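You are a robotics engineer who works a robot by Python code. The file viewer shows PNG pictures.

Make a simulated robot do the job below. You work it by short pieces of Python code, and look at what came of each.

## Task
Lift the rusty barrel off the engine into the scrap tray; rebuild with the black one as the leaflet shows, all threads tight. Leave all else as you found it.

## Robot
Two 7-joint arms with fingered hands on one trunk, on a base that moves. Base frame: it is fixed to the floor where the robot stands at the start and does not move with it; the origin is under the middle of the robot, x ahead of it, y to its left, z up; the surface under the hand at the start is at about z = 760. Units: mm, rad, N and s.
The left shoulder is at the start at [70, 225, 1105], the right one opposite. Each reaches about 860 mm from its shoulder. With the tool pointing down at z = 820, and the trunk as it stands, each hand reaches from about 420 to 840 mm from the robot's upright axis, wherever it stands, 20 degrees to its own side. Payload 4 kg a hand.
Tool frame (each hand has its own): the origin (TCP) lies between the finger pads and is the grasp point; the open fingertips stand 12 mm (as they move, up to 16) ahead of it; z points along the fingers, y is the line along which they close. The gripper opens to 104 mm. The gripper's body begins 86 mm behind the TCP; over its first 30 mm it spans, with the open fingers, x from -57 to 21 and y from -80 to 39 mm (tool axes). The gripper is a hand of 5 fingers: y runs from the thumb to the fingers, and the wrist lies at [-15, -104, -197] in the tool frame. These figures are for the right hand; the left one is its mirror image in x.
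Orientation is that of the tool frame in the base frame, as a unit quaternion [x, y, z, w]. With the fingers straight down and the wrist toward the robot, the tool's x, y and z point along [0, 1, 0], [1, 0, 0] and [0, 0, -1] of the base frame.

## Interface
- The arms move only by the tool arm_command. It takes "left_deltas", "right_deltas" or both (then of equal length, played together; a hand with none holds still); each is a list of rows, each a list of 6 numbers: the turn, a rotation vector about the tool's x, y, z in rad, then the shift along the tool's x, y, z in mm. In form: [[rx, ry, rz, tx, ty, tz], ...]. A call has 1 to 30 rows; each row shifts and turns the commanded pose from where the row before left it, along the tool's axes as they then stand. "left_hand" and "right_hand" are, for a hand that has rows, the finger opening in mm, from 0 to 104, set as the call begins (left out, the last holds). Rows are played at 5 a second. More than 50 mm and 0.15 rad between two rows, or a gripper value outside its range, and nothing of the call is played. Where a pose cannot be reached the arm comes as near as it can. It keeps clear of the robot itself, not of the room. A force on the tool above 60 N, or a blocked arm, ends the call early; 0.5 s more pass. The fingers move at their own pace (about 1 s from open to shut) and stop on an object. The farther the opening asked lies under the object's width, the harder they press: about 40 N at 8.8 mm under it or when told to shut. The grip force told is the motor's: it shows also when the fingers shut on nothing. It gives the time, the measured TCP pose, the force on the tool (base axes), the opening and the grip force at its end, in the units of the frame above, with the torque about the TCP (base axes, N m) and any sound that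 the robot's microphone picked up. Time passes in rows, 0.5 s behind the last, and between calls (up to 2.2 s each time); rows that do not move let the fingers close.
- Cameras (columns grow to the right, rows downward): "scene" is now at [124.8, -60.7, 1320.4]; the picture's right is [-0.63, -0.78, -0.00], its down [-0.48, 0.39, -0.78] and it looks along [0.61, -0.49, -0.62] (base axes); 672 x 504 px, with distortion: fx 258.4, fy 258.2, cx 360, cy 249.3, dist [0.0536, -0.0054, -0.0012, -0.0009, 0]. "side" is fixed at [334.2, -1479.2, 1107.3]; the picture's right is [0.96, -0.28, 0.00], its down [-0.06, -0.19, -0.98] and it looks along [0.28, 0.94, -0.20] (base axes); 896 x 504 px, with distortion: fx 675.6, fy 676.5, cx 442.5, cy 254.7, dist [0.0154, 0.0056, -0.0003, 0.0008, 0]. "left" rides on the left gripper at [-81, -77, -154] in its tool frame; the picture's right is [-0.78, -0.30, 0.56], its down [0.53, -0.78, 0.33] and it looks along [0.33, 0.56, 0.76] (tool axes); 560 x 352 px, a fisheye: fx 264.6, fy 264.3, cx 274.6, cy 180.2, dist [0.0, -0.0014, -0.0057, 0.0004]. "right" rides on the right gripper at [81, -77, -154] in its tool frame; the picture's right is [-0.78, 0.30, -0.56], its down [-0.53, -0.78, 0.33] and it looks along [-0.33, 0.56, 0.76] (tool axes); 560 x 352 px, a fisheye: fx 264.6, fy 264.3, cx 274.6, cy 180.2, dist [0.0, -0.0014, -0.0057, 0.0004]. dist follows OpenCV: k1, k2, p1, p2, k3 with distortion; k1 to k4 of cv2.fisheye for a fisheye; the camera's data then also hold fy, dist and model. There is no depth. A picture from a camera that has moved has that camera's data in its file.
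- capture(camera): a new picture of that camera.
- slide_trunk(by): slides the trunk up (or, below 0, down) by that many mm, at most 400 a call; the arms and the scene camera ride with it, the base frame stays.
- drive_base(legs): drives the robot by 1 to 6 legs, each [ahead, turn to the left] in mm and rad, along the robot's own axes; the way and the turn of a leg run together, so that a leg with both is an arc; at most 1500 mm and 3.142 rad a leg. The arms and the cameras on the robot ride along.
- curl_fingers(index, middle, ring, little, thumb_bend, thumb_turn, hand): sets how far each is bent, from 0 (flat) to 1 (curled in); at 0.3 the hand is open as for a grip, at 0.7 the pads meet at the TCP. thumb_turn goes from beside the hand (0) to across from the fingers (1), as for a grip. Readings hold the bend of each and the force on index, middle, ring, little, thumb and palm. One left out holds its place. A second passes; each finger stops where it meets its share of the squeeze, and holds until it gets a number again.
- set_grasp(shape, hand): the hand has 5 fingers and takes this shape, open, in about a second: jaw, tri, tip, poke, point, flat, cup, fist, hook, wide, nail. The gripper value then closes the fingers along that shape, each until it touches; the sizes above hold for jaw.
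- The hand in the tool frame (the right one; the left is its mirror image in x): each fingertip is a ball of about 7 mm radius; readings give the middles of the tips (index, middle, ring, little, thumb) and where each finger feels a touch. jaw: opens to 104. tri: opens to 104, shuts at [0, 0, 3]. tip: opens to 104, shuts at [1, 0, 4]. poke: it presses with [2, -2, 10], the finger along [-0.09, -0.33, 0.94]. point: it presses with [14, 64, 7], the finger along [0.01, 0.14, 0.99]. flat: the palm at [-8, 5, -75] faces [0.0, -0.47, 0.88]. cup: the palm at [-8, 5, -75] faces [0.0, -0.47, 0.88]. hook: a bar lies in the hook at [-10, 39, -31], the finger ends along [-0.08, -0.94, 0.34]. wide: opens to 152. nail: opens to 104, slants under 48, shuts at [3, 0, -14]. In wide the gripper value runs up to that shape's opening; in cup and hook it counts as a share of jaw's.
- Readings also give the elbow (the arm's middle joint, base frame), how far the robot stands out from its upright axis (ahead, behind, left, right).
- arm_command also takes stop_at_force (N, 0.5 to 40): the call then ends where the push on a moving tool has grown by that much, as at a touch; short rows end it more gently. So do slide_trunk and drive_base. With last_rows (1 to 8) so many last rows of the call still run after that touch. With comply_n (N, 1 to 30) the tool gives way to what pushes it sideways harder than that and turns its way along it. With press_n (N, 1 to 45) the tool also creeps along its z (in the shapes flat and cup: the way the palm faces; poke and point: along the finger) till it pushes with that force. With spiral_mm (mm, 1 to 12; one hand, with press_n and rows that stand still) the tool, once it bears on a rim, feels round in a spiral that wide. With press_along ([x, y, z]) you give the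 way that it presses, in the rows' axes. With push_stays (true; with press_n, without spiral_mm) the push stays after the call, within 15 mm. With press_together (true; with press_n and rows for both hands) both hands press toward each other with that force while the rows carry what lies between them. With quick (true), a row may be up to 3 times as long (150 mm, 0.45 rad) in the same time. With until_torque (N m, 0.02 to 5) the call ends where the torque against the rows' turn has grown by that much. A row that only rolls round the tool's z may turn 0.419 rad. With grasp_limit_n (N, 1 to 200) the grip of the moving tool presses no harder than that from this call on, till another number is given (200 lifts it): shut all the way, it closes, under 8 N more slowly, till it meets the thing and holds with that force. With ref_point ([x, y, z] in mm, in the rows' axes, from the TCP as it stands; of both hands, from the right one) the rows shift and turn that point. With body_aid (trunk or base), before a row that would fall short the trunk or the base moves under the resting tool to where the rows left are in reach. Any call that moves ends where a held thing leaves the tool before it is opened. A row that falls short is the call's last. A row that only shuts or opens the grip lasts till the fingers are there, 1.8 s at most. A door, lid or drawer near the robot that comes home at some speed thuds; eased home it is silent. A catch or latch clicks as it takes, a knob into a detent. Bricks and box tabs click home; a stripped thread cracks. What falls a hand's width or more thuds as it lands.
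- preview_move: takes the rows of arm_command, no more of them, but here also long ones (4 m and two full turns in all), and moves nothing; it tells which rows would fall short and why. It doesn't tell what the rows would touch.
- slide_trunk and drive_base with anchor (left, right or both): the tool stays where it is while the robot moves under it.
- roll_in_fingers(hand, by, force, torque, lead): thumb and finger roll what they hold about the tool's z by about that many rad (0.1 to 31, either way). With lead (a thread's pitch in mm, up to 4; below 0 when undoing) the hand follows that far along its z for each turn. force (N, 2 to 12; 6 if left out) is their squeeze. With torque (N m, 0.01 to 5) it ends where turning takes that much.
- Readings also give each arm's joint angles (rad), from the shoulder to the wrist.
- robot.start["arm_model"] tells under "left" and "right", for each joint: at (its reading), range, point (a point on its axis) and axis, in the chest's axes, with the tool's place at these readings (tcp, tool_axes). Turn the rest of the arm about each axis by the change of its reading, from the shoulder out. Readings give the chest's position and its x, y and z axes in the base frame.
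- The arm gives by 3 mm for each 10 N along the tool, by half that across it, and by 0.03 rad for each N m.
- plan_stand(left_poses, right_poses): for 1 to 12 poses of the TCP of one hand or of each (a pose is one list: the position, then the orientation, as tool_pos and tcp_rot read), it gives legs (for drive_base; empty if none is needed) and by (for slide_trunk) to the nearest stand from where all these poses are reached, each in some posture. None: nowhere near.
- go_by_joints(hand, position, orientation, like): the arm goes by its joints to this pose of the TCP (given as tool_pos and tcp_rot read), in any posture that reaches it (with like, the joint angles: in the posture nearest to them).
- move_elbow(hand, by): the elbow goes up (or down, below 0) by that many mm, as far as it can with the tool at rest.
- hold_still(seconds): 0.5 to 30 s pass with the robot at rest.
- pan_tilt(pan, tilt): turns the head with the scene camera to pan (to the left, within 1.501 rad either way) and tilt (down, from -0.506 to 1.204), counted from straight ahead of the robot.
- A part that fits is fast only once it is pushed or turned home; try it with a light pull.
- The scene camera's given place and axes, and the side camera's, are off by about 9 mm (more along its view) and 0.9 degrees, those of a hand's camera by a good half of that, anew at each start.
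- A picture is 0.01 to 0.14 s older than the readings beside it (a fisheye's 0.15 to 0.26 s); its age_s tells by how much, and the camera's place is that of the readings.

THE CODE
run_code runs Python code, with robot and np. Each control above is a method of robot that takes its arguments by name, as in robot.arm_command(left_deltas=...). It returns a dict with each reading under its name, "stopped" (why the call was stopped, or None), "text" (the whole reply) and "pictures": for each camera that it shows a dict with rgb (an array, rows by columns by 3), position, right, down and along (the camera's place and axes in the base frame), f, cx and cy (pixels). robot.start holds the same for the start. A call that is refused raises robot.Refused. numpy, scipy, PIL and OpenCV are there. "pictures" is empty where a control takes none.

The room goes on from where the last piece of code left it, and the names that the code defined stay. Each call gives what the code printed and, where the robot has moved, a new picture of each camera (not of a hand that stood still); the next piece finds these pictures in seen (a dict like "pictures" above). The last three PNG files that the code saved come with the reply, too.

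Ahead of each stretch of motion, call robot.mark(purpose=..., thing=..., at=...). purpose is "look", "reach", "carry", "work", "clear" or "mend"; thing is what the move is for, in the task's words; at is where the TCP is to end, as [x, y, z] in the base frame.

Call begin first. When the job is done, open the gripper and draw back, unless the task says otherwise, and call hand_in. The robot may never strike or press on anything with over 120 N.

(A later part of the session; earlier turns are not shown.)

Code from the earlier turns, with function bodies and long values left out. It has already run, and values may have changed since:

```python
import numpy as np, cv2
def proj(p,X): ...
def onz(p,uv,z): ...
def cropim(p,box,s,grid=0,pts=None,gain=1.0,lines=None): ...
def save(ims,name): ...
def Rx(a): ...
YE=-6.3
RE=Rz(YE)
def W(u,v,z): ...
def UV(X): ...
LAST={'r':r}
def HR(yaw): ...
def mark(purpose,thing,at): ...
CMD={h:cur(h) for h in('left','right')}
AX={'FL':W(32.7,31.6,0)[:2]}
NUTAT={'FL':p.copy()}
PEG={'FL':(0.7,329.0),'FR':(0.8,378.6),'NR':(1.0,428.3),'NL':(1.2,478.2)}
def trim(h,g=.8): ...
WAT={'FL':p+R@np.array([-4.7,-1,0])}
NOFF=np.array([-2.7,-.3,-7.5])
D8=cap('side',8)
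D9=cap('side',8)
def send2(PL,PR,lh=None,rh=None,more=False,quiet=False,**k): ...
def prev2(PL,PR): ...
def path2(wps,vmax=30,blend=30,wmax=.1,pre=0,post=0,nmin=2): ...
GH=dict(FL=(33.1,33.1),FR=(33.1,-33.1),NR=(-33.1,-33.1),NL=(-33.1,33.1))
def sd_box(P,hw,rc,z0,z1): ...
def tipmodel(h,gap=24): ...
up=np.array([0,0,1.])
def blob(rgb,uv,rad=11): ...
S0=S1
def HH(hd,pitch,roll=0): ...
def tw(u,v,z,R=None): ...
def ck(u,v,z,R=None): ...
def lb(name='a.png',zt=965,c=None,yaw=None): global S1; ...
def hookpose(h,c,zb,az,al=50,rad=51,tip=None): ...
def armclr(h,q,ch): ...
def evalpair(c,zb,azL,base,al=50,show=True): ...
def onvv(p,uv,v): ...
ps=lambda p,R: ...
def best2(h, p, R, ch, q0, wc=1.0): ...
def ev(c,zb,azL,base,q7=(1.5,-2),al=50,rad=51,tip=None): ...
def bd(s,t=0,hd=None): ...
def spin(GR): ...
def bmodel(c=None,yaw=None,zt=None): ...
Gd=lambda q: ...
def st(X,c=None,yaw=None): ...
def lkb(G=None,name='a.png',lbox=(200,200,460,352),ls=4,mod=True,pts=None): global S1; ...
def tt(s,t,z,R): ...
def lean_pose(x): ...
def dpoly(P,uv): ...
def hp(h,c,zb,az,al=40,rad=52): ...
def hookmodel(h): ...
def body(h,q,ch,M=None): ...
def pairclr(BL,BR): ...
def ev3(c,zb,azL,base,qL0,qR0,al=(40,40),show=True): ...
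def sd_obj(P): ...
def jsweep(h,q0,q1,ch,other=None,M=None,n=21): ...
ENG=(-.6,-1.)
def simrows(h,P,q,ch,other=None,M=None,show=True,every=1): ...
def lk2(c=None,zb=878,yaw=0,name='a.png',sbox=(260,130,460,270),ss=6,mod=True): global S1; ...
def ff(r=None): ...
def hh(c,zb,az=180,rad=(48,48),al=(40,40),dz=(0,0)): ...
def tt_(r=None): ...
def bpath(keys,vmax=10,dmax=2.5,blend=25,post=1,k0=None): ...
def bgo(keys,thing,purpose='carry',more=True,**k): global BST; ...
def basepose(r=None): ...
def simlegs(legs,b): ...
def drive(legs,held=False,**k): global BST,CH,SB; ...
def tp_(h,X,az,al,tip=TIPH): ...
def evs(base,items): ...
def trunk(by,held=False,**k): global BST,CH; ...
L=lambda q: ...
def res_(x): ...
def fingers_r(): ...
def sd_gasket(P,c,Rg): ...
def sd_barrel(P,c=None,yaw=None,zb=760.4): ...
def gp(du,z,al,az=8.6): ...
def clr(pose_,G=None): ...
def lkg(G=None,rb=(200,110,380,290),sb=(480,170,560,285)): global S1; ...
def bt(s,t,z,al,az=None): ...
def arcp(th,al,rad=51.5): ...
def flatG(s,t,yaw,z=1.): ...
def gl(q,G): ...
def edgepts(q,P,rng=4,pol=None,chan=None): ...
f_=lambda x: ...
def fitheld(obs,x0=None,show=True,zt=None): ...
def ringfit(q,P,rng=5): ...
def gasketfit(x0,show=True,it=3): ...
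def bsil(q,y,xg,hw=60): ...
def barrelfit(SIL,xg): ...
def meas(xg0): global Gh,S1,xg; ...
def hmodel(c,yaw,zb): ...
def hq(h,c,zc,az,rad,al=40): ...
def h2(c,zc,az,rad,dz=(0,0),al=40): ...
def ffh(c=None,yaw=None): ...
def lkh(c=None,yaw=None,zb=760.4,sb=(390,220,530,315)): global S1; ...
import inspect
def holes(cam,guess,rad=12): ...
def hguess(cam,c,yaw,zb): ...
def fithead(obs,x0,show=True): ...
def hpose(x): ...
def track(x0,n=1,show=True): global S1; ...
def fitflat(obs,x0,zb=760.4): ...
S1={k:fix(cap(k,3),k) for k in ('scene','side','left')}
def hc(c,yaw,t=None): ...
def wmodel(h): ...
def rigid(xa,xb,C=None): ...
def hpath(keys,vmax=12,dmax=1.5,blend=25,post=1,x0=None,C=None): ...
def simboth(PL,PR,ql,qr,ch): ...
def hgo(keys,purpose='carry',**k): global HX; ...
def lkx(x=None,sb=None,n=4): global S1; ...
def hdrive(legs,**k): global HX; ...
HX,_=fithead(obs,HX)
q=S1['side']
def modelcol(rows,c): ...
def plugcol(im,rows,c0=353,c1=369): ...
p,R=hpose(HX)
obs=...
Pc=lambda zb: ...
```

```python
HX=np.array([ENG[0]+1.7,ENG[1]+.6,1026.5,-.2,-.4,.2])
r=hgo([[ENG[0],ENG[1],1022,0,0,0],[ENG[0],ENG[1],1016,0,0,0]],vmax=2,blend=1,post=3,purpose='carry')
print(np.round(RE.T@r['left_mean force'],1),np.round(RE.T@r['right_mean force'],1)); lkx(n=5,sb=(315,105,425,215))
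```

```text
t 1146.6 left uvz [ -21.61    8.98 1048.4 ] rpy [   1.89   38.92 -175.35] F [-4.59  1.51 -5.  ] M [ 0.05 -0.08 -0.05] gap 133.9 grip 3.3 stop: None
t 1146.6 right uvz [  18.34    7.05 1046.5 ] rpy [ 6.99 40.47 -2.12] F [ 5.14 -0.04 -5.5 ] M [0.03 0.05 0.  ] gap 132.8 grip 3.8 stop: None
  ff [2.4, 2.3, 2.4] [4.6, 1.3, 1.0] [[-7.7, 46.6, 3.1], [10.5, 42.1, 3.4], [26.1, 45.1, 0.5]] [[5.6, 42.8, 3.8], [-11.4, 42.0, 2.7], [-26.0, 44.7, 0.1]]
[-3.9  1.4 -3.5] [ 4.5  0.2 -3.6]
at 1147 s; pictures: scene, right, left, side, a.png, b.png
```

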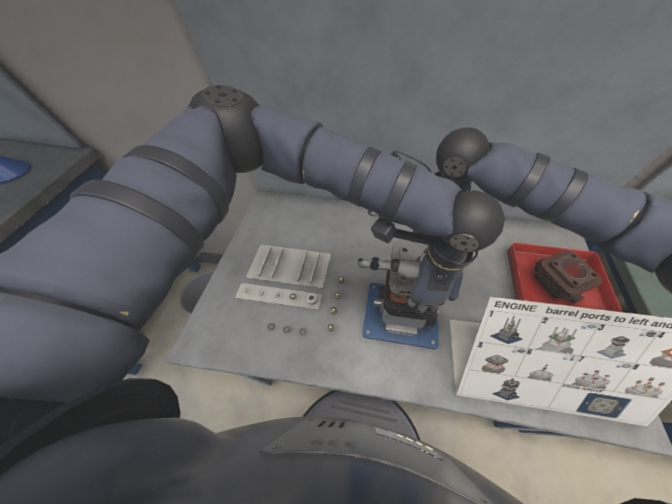

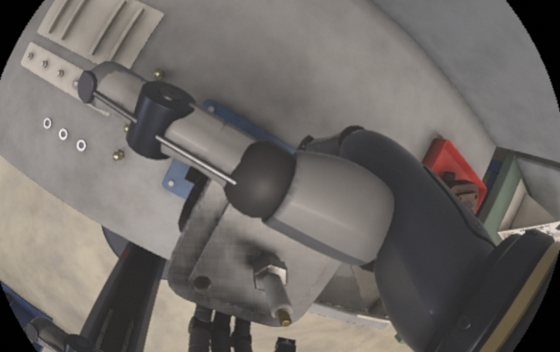

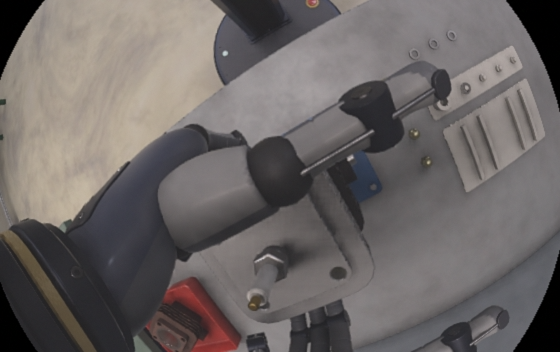

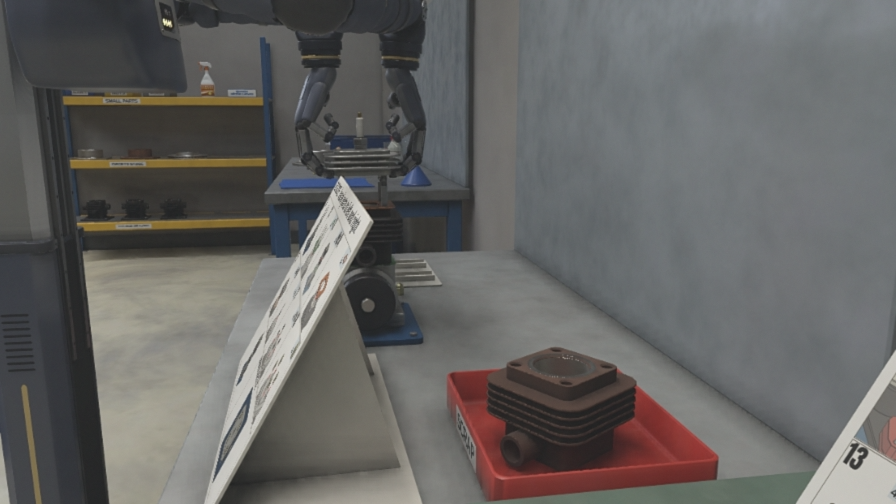

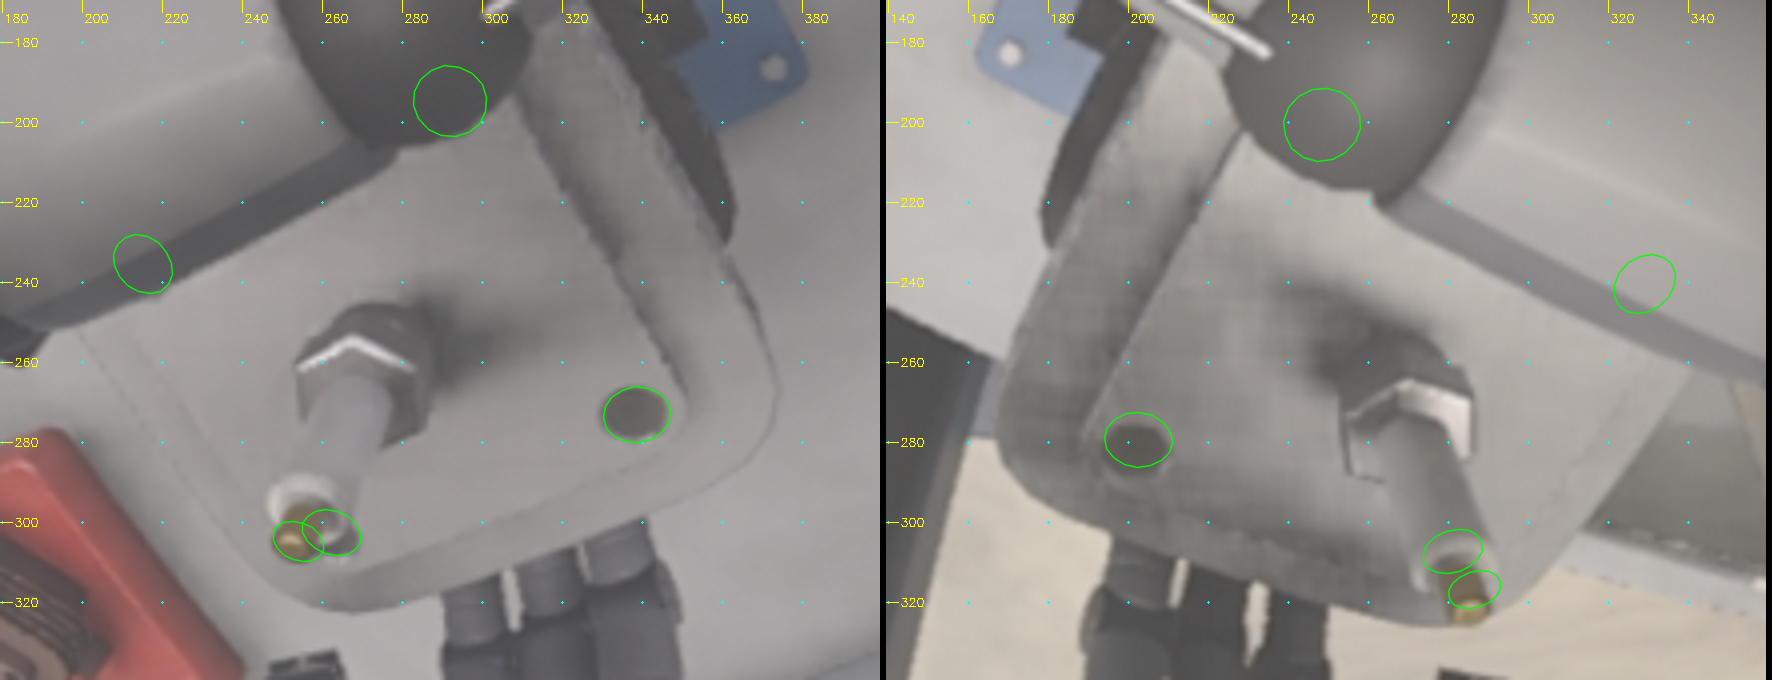

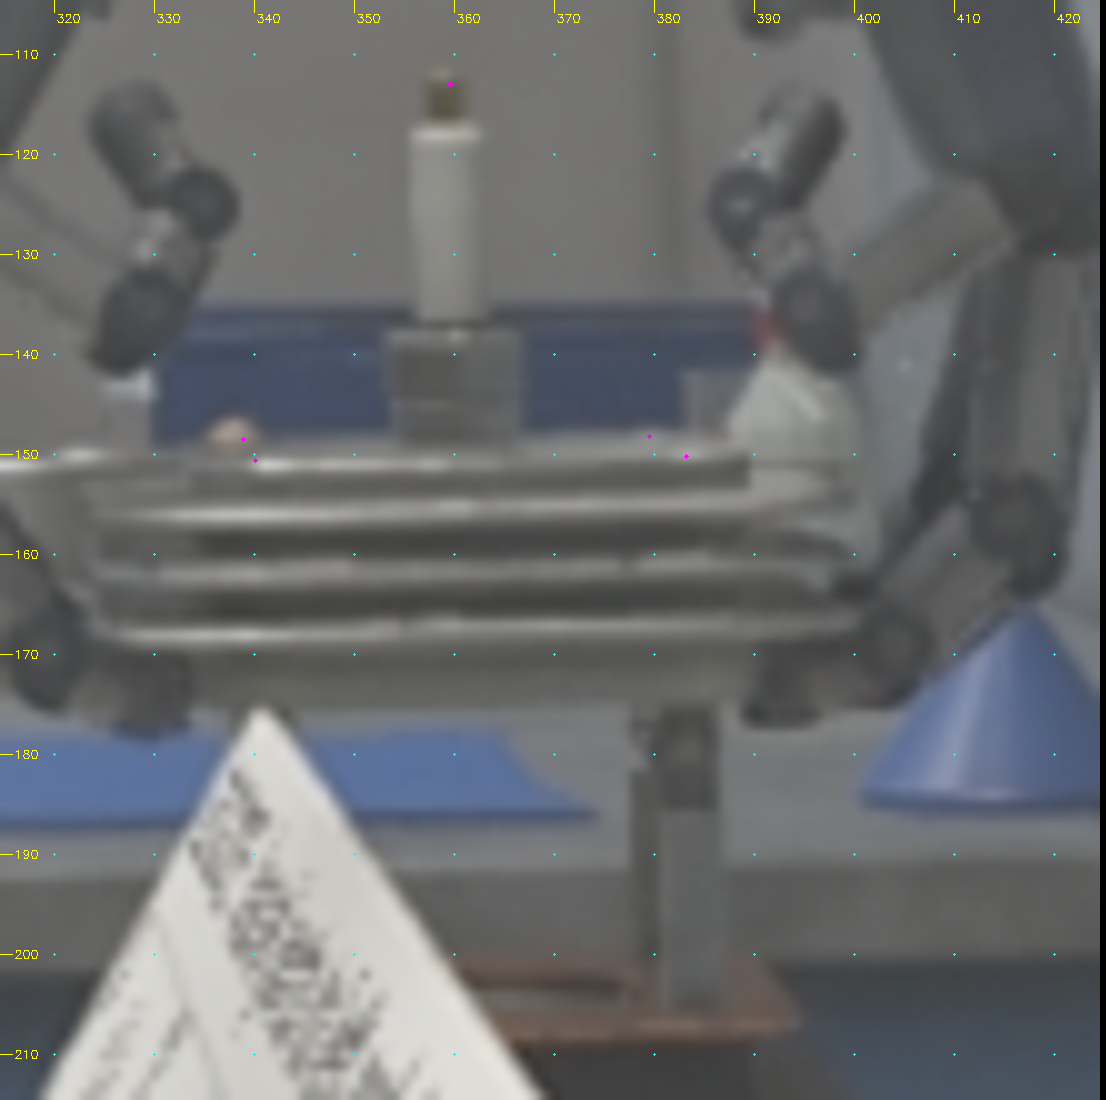

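```python
r=hgo([[ENG[0]+.2,ENG[1]+.4,1008,0,0,0],[ENG[0]+.2,ENG[1]+.5,978,0,0,0]],vmax=4,blend=1,post=3,stop_at_force=4)
print(r.get('left_mean force'),r.get('right_mean force')); lkx(n=3,sb=(315,115,425,225))
```

```text
t 1150.0 left uvz [ -19.92   10.07 1009.9 ] rpy [   1.93   38.94 -175.25] F [-4.12 -0.05 -4.2 ] M [ 0.08 -0.09 -0.04] gap 133.9 grip 3.7 stop: None
t 1150.0 right uvz [  18.39    6.65 1010.5 ] rpy [ 6.99 40.47 -2.12] F [ 3.9   0.23 -4.6 ] M [0.05 0.06 0.01] gap 132.6 grip 3.2 stop: None
  ff [2.3, 2.0, 2.7] [4.7, 1.7, 1.1] [[-6.0, 47.0, 2.9], [10.5, 42.1, 3.4], [28.5, 46.0, 0.2]] [[5.8, 43.1, 1.8], [-11.0, 43.2, 2.3], [-26.0, 44.7, 0.1]]
[-4.54, 0.69, -4.54] [4.77, -0.74, -4.64]
at 1150 s; pictures: scene, right, left, side, a.png, b.png
```

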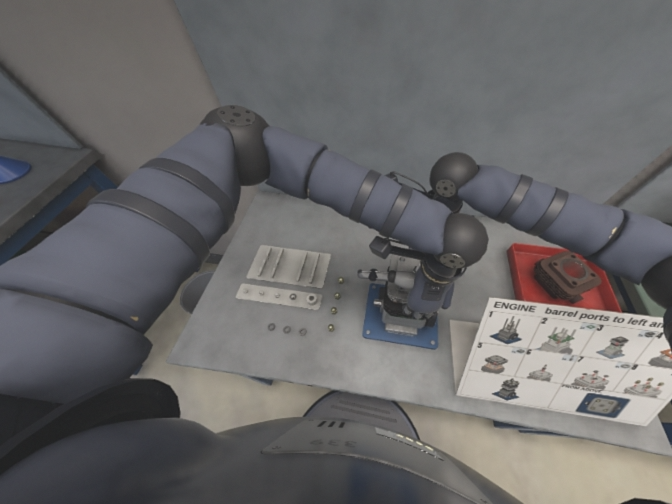

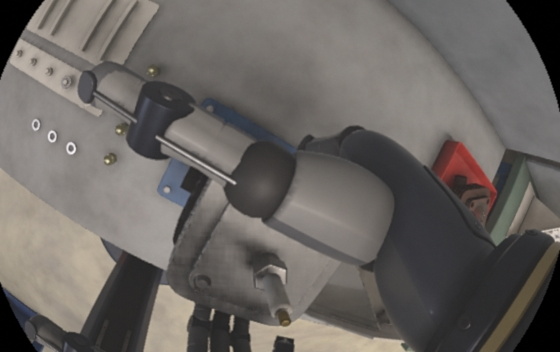

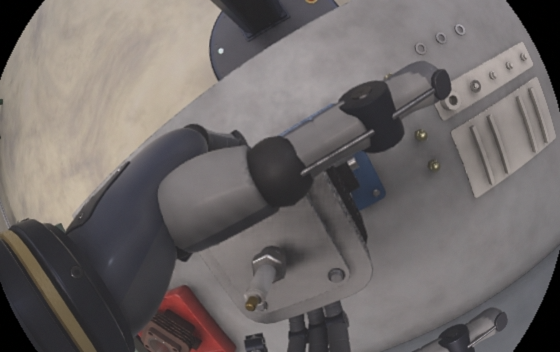

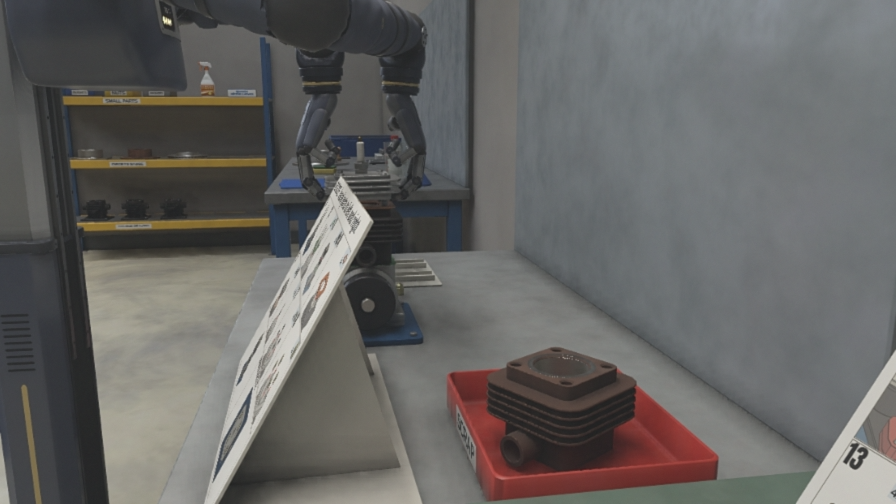

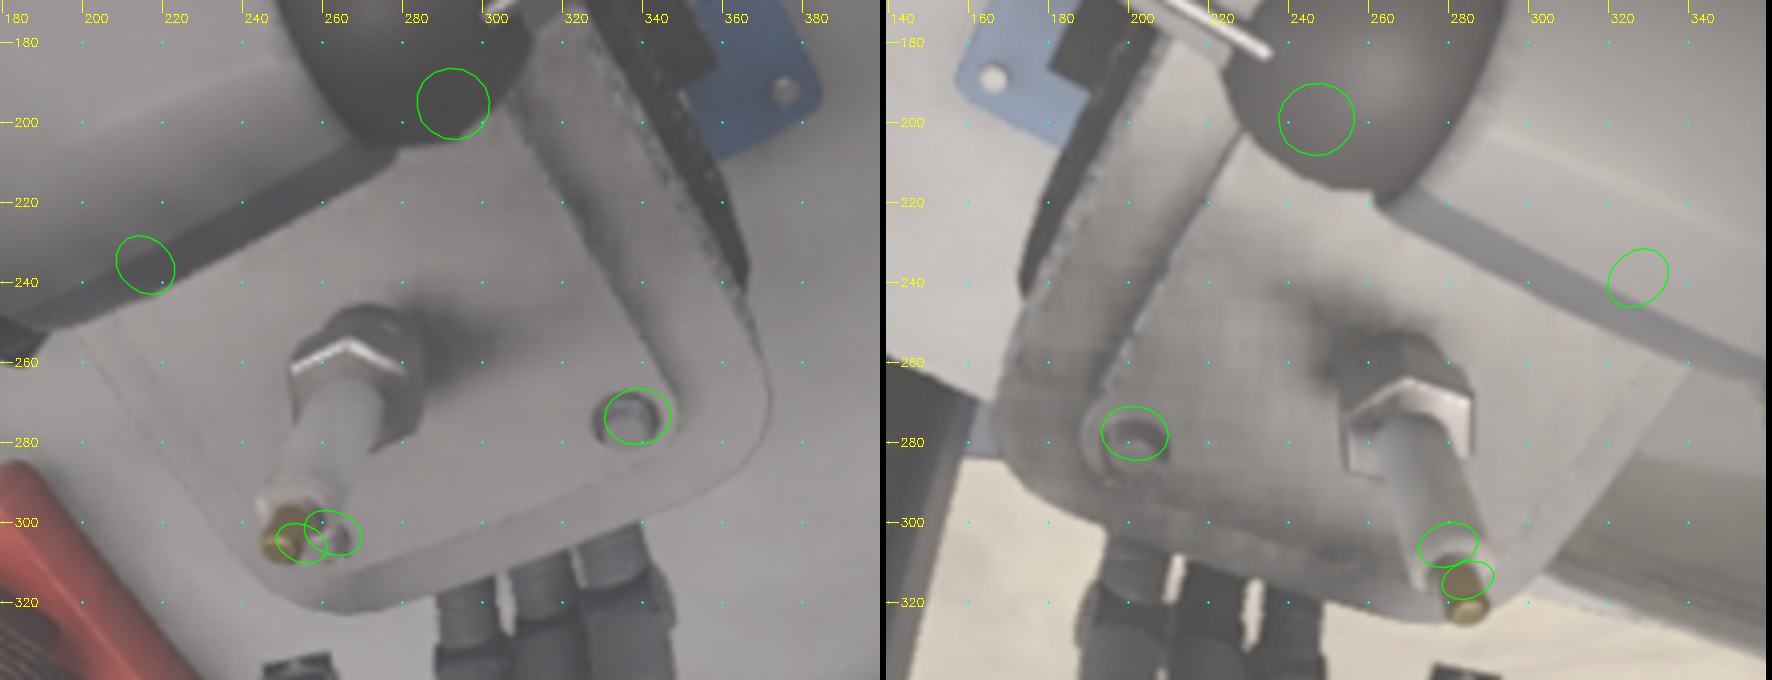

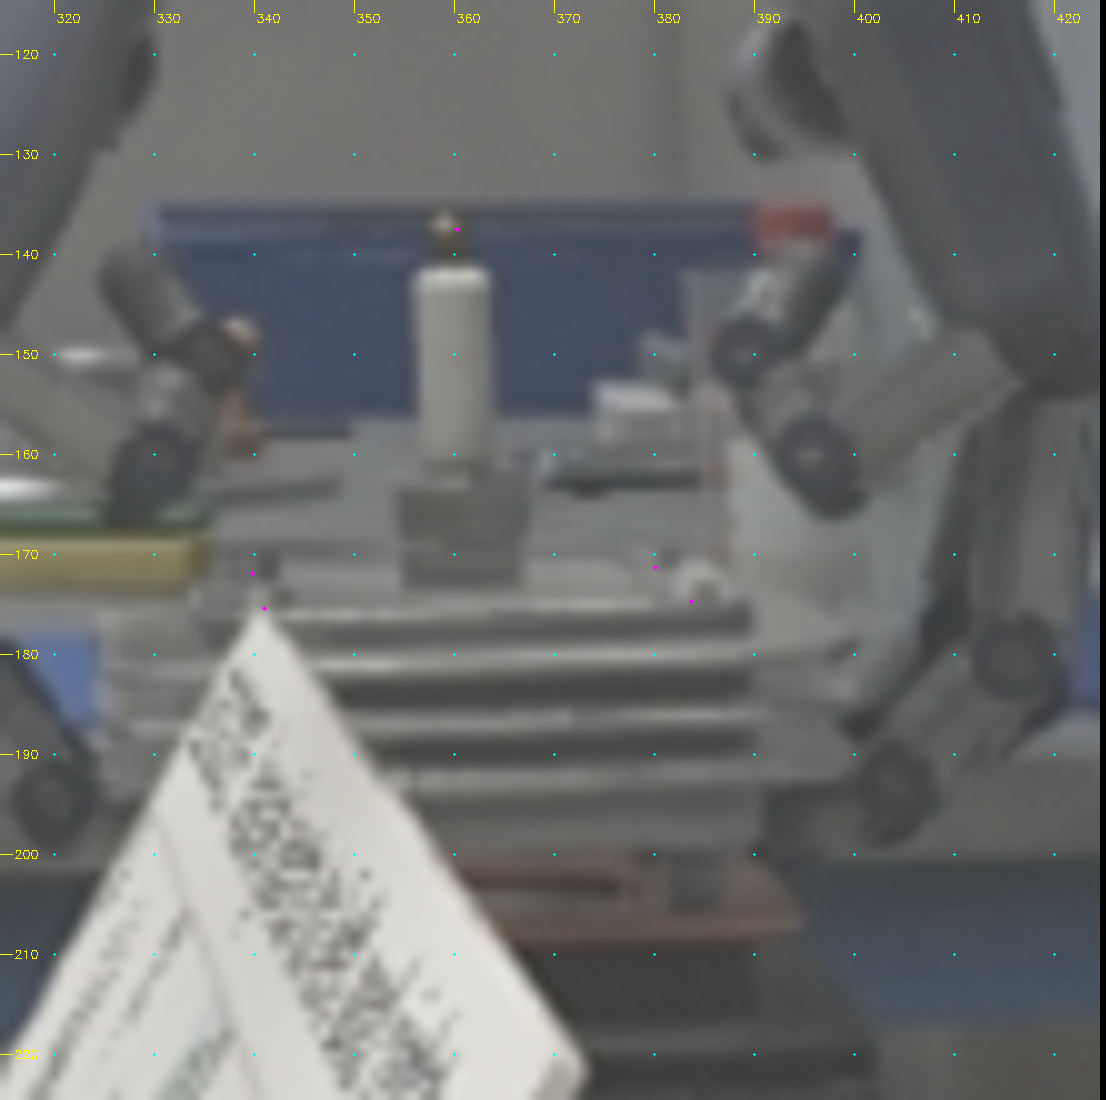

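```python
eu_=RE[:,0]; C0=dict(CMD)
def spread(o,z): return (C0['left'][0]-o*eu_+z*up,C0['left'][1]),(C0['right'][0]+o*eu_+z*up,C0['right'][1])
PL,PR=path2([spread(3,-4.5),spread(10,-7.5),spread(20,-8.5),spread(34,-7)],vmax=3,blend=2,post=2)
print(len(PL)); mark('clear','cylinder head',PL[-1][0])
r=send2(PL,PR,more=True,stop_at_force=12)
HX=np.array([ENG[0],ENG[1],967.5,0,0,0]); lkx(n=4,sb=(315,125,425,225))
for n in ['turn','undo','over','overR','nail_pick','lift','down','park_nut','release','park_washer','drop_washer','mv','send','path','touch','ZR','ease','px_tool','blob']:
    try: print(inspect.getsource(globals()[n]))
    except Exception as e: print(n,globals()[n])
print(AX,WAT,NUTAT,NOFF,PEG)
```

```text
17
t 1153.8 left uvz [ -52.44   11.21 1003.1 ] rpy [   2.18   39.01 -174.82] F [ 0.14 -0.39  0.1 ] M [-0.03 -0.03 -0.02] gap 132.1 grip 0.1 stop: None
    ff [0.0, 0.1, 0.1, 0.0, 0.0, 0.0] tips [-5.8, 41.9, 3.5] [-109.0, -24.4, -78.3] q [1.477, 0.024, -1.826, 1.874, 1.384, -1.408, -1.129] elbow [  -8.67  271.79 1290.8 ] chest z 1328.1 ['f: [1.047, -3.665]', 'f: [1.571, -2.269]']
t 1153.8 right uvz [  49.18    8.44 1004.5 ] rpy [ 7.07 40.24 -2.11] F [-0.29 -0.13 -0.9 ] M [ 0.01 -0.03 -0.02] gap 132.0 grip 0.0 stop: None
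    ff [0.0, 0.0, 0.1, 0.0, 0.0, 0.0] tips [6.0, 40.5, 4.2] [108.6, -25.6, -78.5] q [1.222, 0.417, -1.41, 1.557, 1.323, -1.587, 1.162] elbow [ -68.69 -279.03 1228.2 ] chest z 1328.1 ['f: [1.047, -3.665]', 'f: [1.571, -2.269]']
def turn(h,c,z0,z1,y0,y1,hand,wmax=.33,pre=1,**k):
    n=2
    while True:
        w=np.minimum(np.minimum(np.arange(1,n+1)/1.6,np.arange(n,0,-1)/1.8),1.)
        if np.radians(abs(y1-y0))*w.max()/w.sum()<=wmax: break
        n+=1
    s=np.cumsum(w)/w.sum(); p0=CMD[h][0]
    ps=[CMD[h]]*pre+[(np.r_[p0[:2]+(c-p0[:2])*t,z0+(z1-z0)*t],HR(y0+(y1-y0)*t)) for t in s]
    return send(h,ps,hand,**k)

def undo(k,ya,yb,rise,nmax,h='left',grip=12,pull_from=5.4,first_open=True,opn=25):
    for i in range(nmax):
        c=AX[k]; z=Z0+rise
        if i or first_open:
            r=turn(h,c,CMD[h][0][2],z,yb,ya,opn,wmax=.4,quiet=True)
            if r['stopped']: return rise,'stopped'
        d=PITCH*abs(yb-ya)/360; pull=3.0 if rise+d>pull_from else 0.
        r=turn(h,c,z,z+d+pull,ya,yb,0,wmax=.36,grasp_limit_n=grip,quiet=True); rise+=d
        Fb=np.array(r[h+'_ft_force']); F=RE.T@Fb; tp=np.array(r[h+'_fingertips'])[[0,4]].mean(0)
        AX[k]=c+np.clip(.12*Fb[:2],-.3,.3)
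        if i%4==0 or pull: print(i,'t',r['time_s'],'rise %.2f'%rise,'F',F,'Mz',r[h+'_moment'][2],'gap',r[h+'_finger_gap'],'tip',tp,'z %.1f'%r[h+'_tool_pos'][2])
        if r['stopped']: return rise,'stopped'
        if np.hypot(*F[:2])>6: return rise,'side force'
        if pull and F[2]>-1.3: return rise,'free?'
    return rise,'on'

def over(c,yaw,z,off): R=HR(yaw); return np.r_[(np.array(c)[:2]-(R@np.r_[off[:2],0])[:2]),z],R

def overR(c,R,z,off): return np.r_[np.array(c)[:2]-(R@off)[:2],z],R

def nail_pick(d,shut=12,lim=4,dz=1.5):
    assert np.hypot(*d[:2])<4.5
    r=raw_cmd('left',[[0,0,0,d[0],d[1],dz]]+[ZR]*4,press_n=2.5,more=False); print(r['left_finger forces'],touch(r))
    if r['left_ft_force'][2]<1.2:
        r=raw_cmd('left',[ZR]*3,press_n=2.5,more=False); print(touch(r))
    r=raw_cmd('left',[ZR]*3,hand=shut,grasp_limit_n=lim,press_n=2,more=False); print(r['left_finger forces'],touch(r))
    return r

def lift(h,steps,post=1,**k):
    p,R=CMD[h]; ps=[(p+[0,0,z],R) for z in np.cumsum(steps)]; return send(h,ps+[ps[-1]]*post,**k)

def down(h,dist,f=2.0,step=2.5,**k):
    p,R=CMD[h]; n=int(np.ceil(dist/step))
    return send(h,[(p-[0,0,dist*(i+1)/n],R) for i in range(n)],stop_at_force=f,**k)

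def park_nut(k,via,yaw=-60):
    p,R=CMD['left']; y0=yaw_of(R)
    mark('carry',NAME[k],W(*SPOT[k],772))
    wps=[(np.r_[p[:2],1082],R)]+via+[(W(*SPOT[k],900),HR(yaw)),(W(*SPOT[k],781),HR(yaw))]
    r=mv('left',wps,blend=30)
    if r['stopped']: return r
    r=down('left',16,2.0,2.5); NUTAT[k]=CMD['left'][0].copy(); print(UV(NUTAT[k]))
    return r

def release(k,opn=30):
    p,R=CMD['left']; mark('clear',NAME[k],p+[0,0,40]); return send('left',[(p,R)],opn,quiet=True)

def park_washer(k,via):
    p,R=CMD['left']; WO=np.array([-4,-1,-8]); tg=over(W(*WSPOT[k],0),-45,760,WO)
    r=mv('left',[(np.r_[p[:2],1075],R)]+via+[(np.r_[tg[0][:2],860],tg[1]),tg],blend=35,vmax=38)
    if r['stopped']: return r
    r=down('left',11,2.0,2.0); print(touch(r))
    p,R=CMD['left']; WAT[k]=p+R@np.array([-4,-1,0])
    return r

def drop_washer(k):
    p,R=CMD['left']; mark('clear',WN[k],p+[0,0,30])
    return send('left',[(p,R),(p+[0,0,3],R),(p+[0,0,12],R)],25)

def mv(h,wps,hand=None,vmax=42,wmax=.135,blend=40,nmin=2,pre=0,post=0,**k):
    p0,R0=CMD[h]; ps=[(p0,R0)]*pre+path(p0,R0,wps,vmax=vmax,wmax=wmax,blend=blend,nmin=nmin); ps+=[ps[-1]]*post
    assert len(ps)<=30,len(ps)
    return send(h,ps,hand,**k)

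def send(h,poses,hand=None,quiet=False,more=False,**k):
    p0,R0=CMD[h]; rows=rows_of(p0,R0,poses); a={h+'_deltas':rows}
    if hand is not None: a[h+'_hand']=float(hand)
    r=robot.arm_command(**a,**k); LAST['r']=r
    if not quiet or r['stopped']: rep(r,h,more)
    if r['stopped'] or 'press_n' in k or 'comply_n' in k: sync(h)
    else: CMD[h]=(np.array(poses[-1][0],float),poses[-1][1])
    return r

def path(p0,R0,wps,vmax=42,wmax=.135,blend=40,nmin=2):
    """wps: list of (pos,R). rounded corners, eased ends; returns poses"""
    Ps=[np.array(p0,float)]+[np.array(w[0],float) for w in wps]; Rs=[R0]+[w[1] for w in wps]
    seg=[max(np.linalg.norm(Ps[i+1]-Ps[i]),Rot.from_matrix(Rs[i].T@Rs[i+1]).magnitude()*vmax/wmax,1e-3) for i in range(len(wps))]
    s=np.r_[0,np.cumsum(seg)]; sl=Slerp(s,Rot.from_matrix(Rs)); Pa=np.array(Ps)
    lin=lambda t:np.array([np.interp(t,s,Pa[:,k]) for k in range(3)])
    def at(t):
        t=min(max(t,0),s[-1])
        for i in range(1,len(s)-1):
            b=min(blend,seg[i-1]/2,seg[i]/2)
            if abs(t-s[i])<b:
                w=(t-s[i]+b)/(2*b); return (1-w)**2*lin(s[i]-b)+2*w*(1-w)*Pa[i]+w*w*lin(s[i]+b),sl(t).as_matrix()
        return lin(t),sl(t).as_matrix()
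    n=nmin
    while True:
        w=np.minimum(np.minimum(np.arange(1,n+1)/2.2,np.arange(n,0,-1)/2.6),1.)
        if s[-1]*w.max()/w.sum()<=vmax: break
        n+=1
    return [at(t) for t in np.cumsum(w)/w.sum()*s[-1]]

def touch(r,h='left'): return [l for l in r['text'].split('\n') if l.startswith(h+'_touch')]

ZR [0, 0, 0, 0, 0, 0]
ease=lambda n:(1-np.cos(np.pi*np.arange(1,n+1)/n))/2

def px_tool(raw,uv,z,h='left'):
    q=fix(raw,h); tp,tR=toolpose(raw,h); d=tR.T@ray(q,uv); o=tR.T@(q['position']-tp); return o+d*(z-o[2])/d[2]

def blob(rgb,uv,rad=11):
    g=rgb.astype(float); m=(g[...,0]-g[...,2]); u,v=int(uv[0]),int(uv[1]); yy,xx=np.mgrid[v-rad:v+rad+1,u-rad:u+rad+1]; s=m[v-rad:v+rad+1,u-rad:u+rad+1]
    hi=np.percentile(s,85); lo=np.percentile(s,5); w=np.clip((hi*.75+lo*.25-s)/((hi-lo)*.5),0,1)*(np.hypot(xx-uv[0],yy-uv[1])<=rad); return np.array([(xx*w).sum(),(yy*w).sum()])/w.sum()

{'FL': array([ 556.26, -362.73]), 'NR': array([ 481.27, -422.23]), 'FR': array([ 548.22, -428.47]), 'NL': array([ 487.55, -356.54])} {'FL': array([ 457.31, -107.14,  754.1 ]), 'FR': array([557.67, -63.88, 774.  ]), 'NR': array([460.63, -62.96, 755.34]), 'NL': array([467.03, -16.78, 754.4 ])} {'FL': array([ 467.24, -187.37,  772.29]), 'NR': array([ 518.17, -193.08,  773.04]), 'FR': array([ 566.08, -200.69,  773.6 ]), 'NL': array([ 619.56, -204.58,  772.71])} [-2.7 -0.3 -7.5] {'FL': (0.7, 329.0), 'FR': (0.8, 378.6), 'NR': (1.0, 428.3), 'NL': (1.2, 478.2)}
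at 1154 s; pictures: scene, right, left, side, a.png, b.png
```

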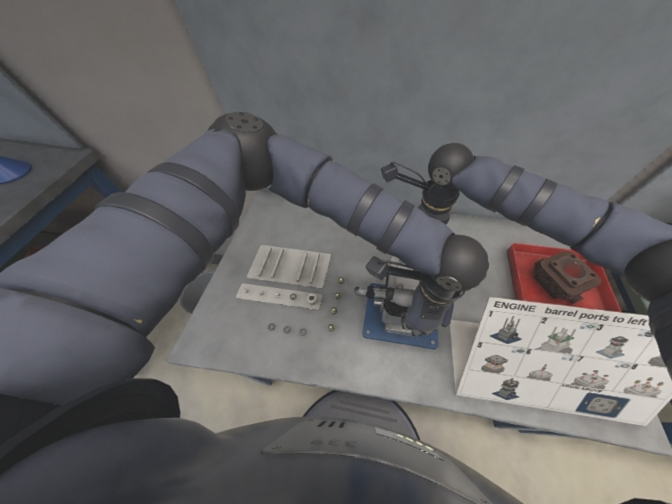

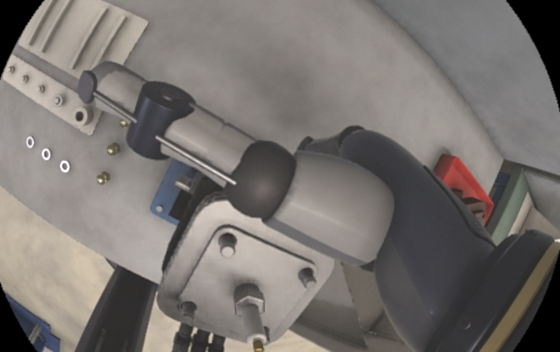

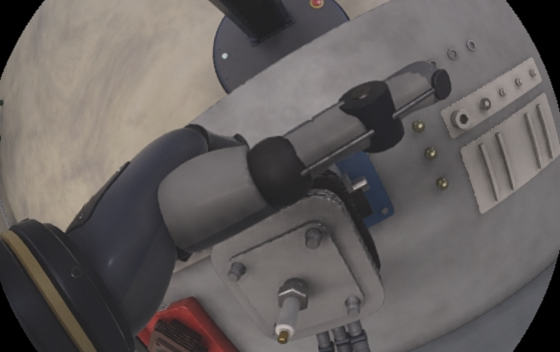

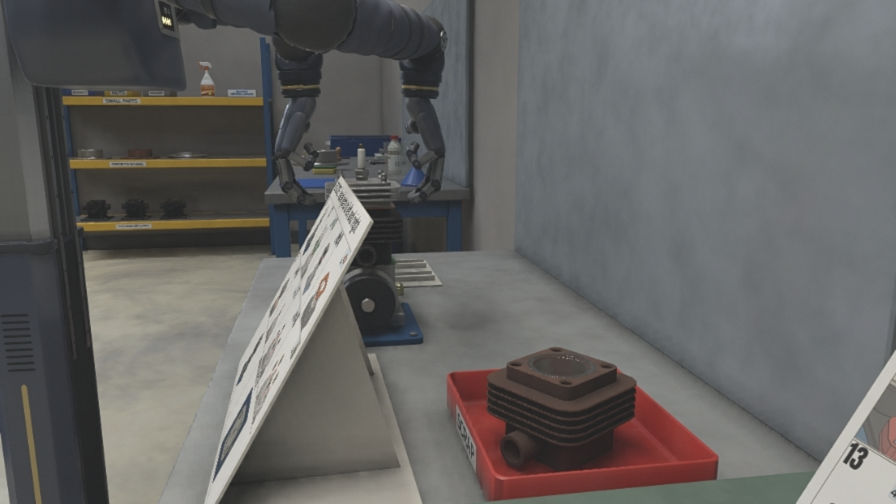

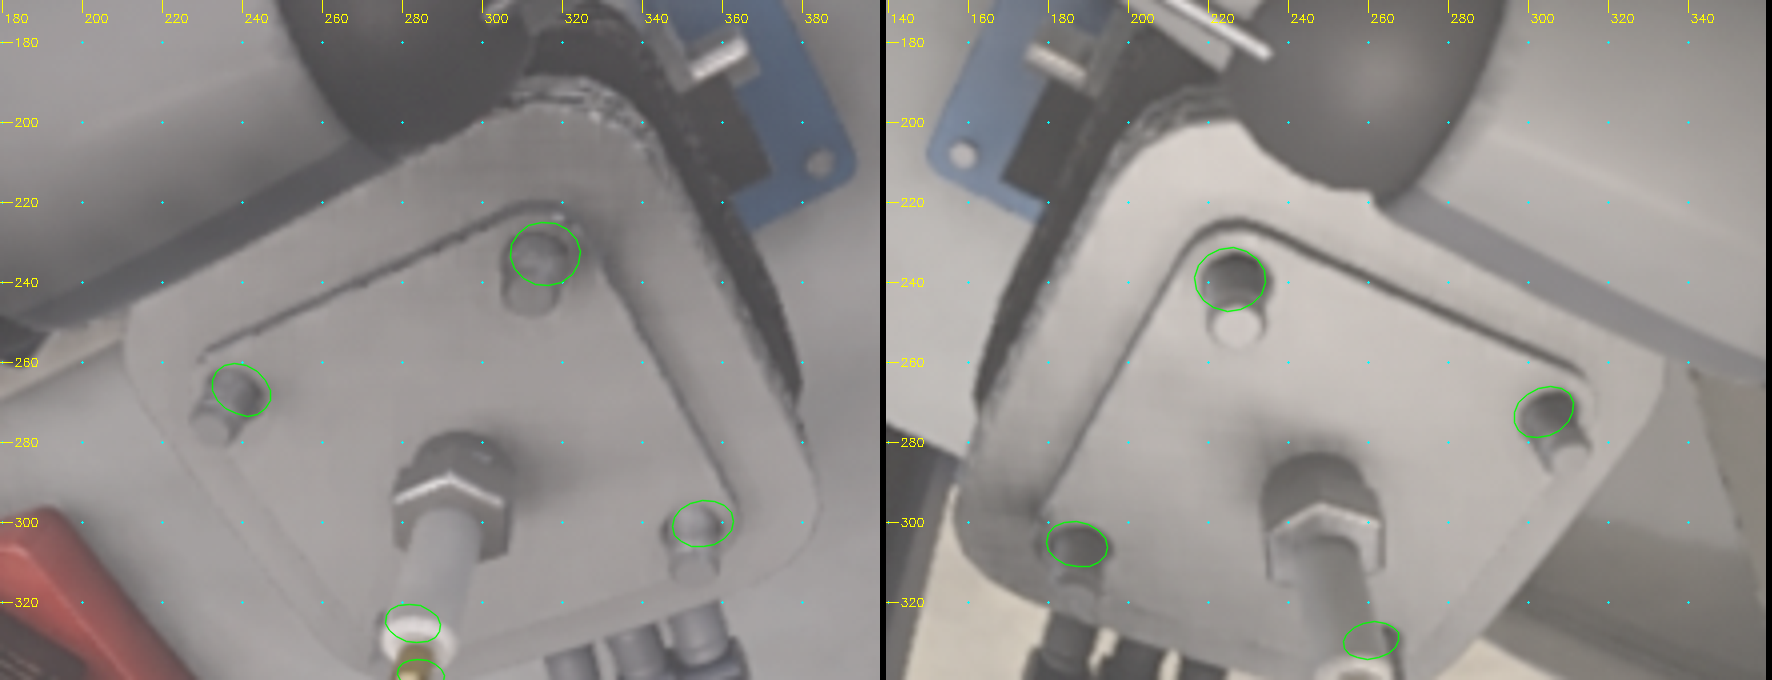

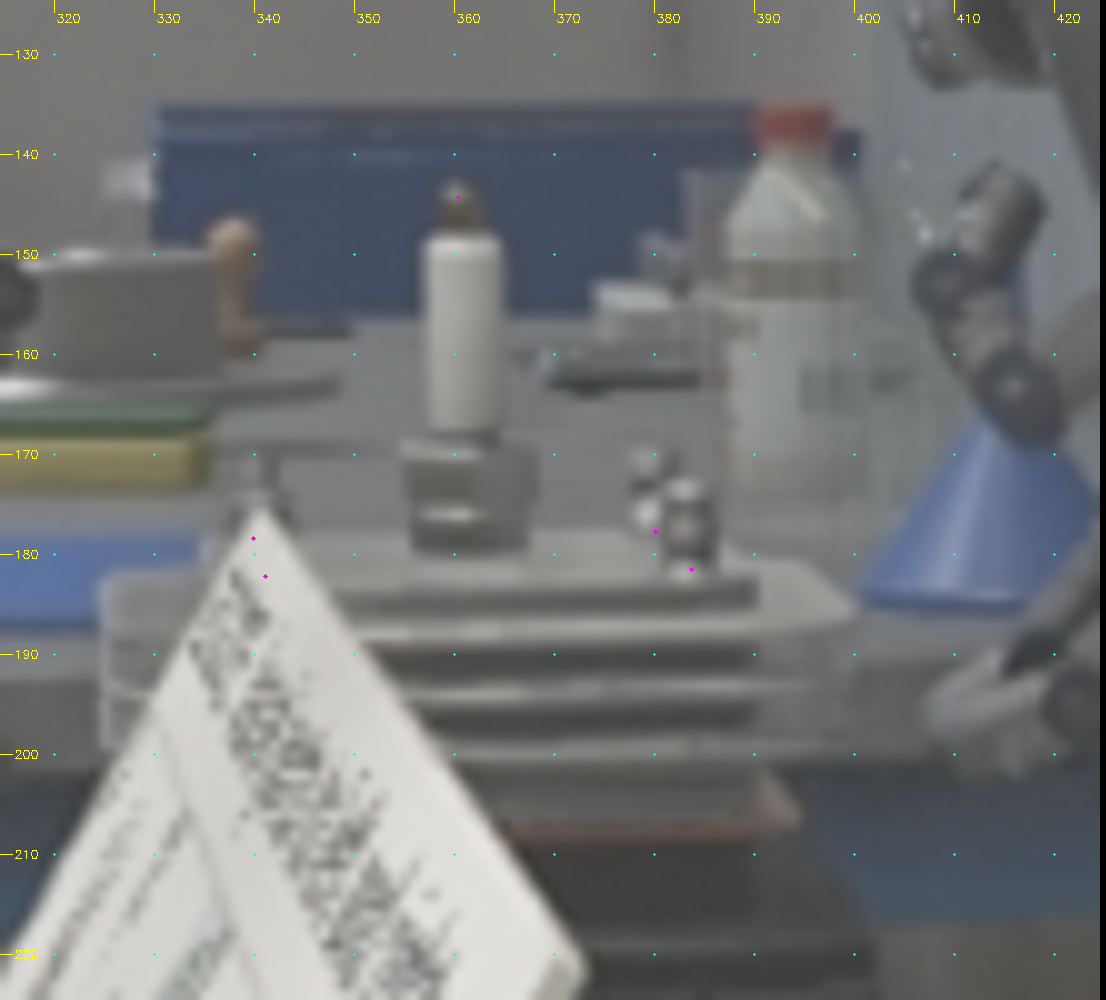

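```python
for cam,pts in (('left',[(292,289.5),(278.5,295.5),(305,296)]),('right',[(248,296),(235,302.5),(262.5,300.5)])):
    X=np.array([UV(onz(S1[cam],p,1025))[:2] for p in pts]); print(cam,np.round(X,1).tolist(),np.round(np.degrees(np.arctan2(*(X-ENG).T[::-1])),0),np.round([np.degrees(np.arctan2(*(X[j]-X[0])[::-1])) for j in (1,2)],0))
r=LAST['r']; CH=(np.array(r['chest position'],float),np.array(r['chest axes'],float).T); print(UV(CH[0]),np.degrees(np.arctan2(CH[1][1,0],CH[1][0,0]))-YE)
trim('left',1.); trim('right',1.)
(pl,Rl),(pr,Rr)=CMD['left'],CMD['right']
wps=[((pl+70*up-6*eu_,Rl),(pr+70*up+10*eu_,Rr)),((W(-45,5,1115),HR(-160)@Rx(25)),(W(90,-110,1135),HR(0)@Rx(35))),((W(*ENG,1120),HR(-65)),(W(80,-330,1150),HR(10)@Rx(15)))]
PL,PR=path2(wps,vmax=36,blend=30,wmax=.13); print(len(PL)); prev2(PL,PR)
ql,qr=simboth(PL,PR,r['left_joint angles'],r['right_joint angles'],CH)
def sd_head(P):
    return np.minimum(np.minimum(sd_box(P,57.5,20,977,1002),sd_box(P,43,10,967,1006)),np.hypot(np.maximum(np.linalg.norm(P[:,:2]-W(*ENG,0)[:2],axis=1)-12,0),np.maximum(P[:,2]-1065,0)))
for h,P in (('left',PL),('right',PR)):
    M=wmodel(h); print(h,[int((sd_head(p+M[:,:3]@R.T)-M[:,3]).min()) for p,R in P])
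```

```text
left [[-10.0, 2.6], [-9.1, -8.9], [-1.2, 8.0]] [ 159. -137.   94.] [-86.  32.]
right [[8.7, 4.2], [-0.2, 9.4], [9.0, -7.1]] [ 29.  88. -32.] [149. -88.]
[-415.87   75.32 1328.1 ] -2.2806284170077786
21
21 every row is in reach
left fingertips at the last pose, as now bent (base frame): [[526.0, -433.0, 1117.0], [542.0, -428.0, 1116.0], [559.0, -423.0, 1120.0], [549.0, -372.0, 1188.0], [409.0, -402.0, 1200.0]]
right fingertips at the last pose, as now bent (base frame): [[606.0, -719.0, 1137.0], [608.0, -736.0, 1136.0], [611.0, -751.0, 1140.0], [579.0, -763.0, 1219.0], [557.0, -620.0, 1234.0]]
left {'bench': (194, 0), 'black': (446, 0), 'head': (293, 0), 'wall': (367, 20), 'engine': (32, 0), 'leaf': (106, 0)} err 0.0 margin 0.43 [ 1.46  0.45 -1.49  2.06  1.16 -1.09  0.58]
right {'bench': (194, 0), 'black': (335, 0), 'head': (197, 0), 'wall': (260, 6), 'engine': (32, 0), 'leaf': (146, 0), 'other': (77, 7)} err 0.0 margin 0.26 [ 1.34  1.26 -1.17  1.76  1.44 -1.39  0.26]
left [15, 19, 38, 53, 63, 62, 62, 59, 56, 53, 51, 49, 47, 46, 46, 47, 48, 49, 51, 52, 53]
right [14, 19, 42, 65, 85, 109, 130, 141, 150, 161, 172, 184, 194, 201, 210, 220, 231, 242, 254, 262, 267]
at 1154 s; pictures: scene, side
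```

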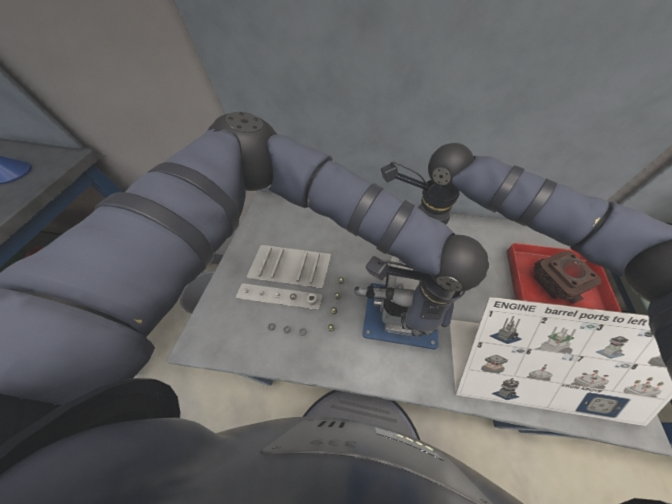

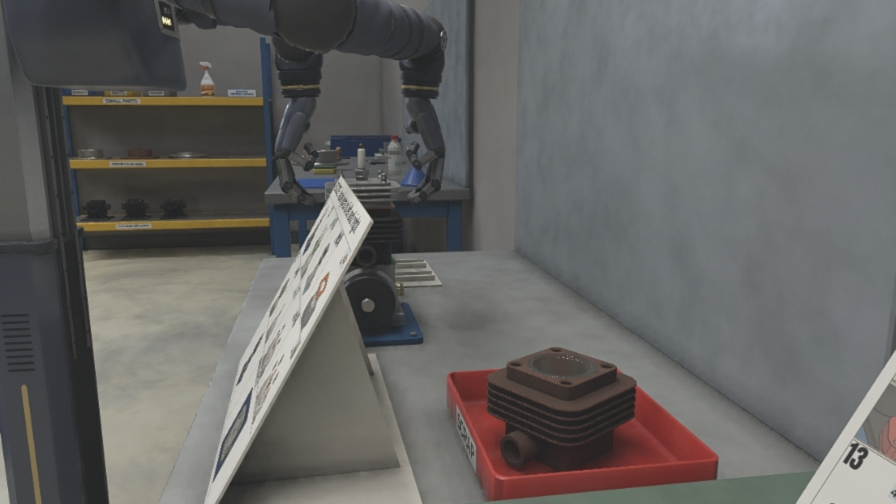

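```python
wps[-1]=((W(*ENG,1105),HR(-56)),wps[-1][1])
PL,PR=path2(wps,vmax=36,blend=30,wmax=.13)
mark('reach','spark plug',W(*ENG,1022))
r=send2(PL,PR,more=True)
r=robot.set_grasp(shape='tip',hand='left'); LAST['r']=r; print(r['left_fingertips'],r['left_finger_gap'])
M=tipmodel('left',40)
p,R=W(*ENG,1022),HR(-56); print(np.round(sd_head(p+M[:,:3]@R.T)-M[:,3]))
```

```text
t 1158.6 left uvz [  -1.79   -1.91 1106.8 ] rpy [ -0.25  -0.03 -56.16] F [-0.32  0.17  0.1 ] M [ 0.   -0.01  0.01] gap 132.1 grip 0.0 stop: None
    ff [0.2, 0.0, 0.0, 0.1, 0.1, 0.0] tips [-5.8, 41.9, 3.5] [-108.3, -24.5, -77.9] q [1.431, 0.428, -1.508, 2.1, 1.014, -1.162, 0.803] elbow [ -26.6   406.83 1285.5 ] chest z 1326.7 ['f: [3.491, -2.269]', 'f: [2.618, -1.745]']
t 1158.6 right uvz [  85.77 -331.19 1149.2 ] rpy [ 1.26 15.35 10.89] F [-0.99 -0.11  0.6 ] M [0.02 0.   0.  ] gap 132.0 grip 0.1 stop: None
    ff [0.0, 0.1, 0.0, 0.0, 0.0, 0.0] tips [6.0, 40.5, 4.2] [108.6, -25.6, -78.5] q [1.342, 1.241, -1.162, 1.735, 1.429, -1.408, 0.248] elbow [-243.22 -465.1  1306.7 ] chest z 1326.7 ['f: [3.491, -2.269]', 'f: [2.618, -1.745]']
[[-1.2, 58.0, 2.3], [8.5, -2.6, -45.3], [24.6, -8.2, -53.7], [35.9, -8.5, -63.3], [-5.6, -59.1, 1.9]] 99.0
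[  5.  17.  24.  26.   9.  17.  26.  14.  27.  40.   7.  12.  11.  29.  33.  82. 142. 123. 129.]
at 1159 s; pictures: scene, right, left, side
```

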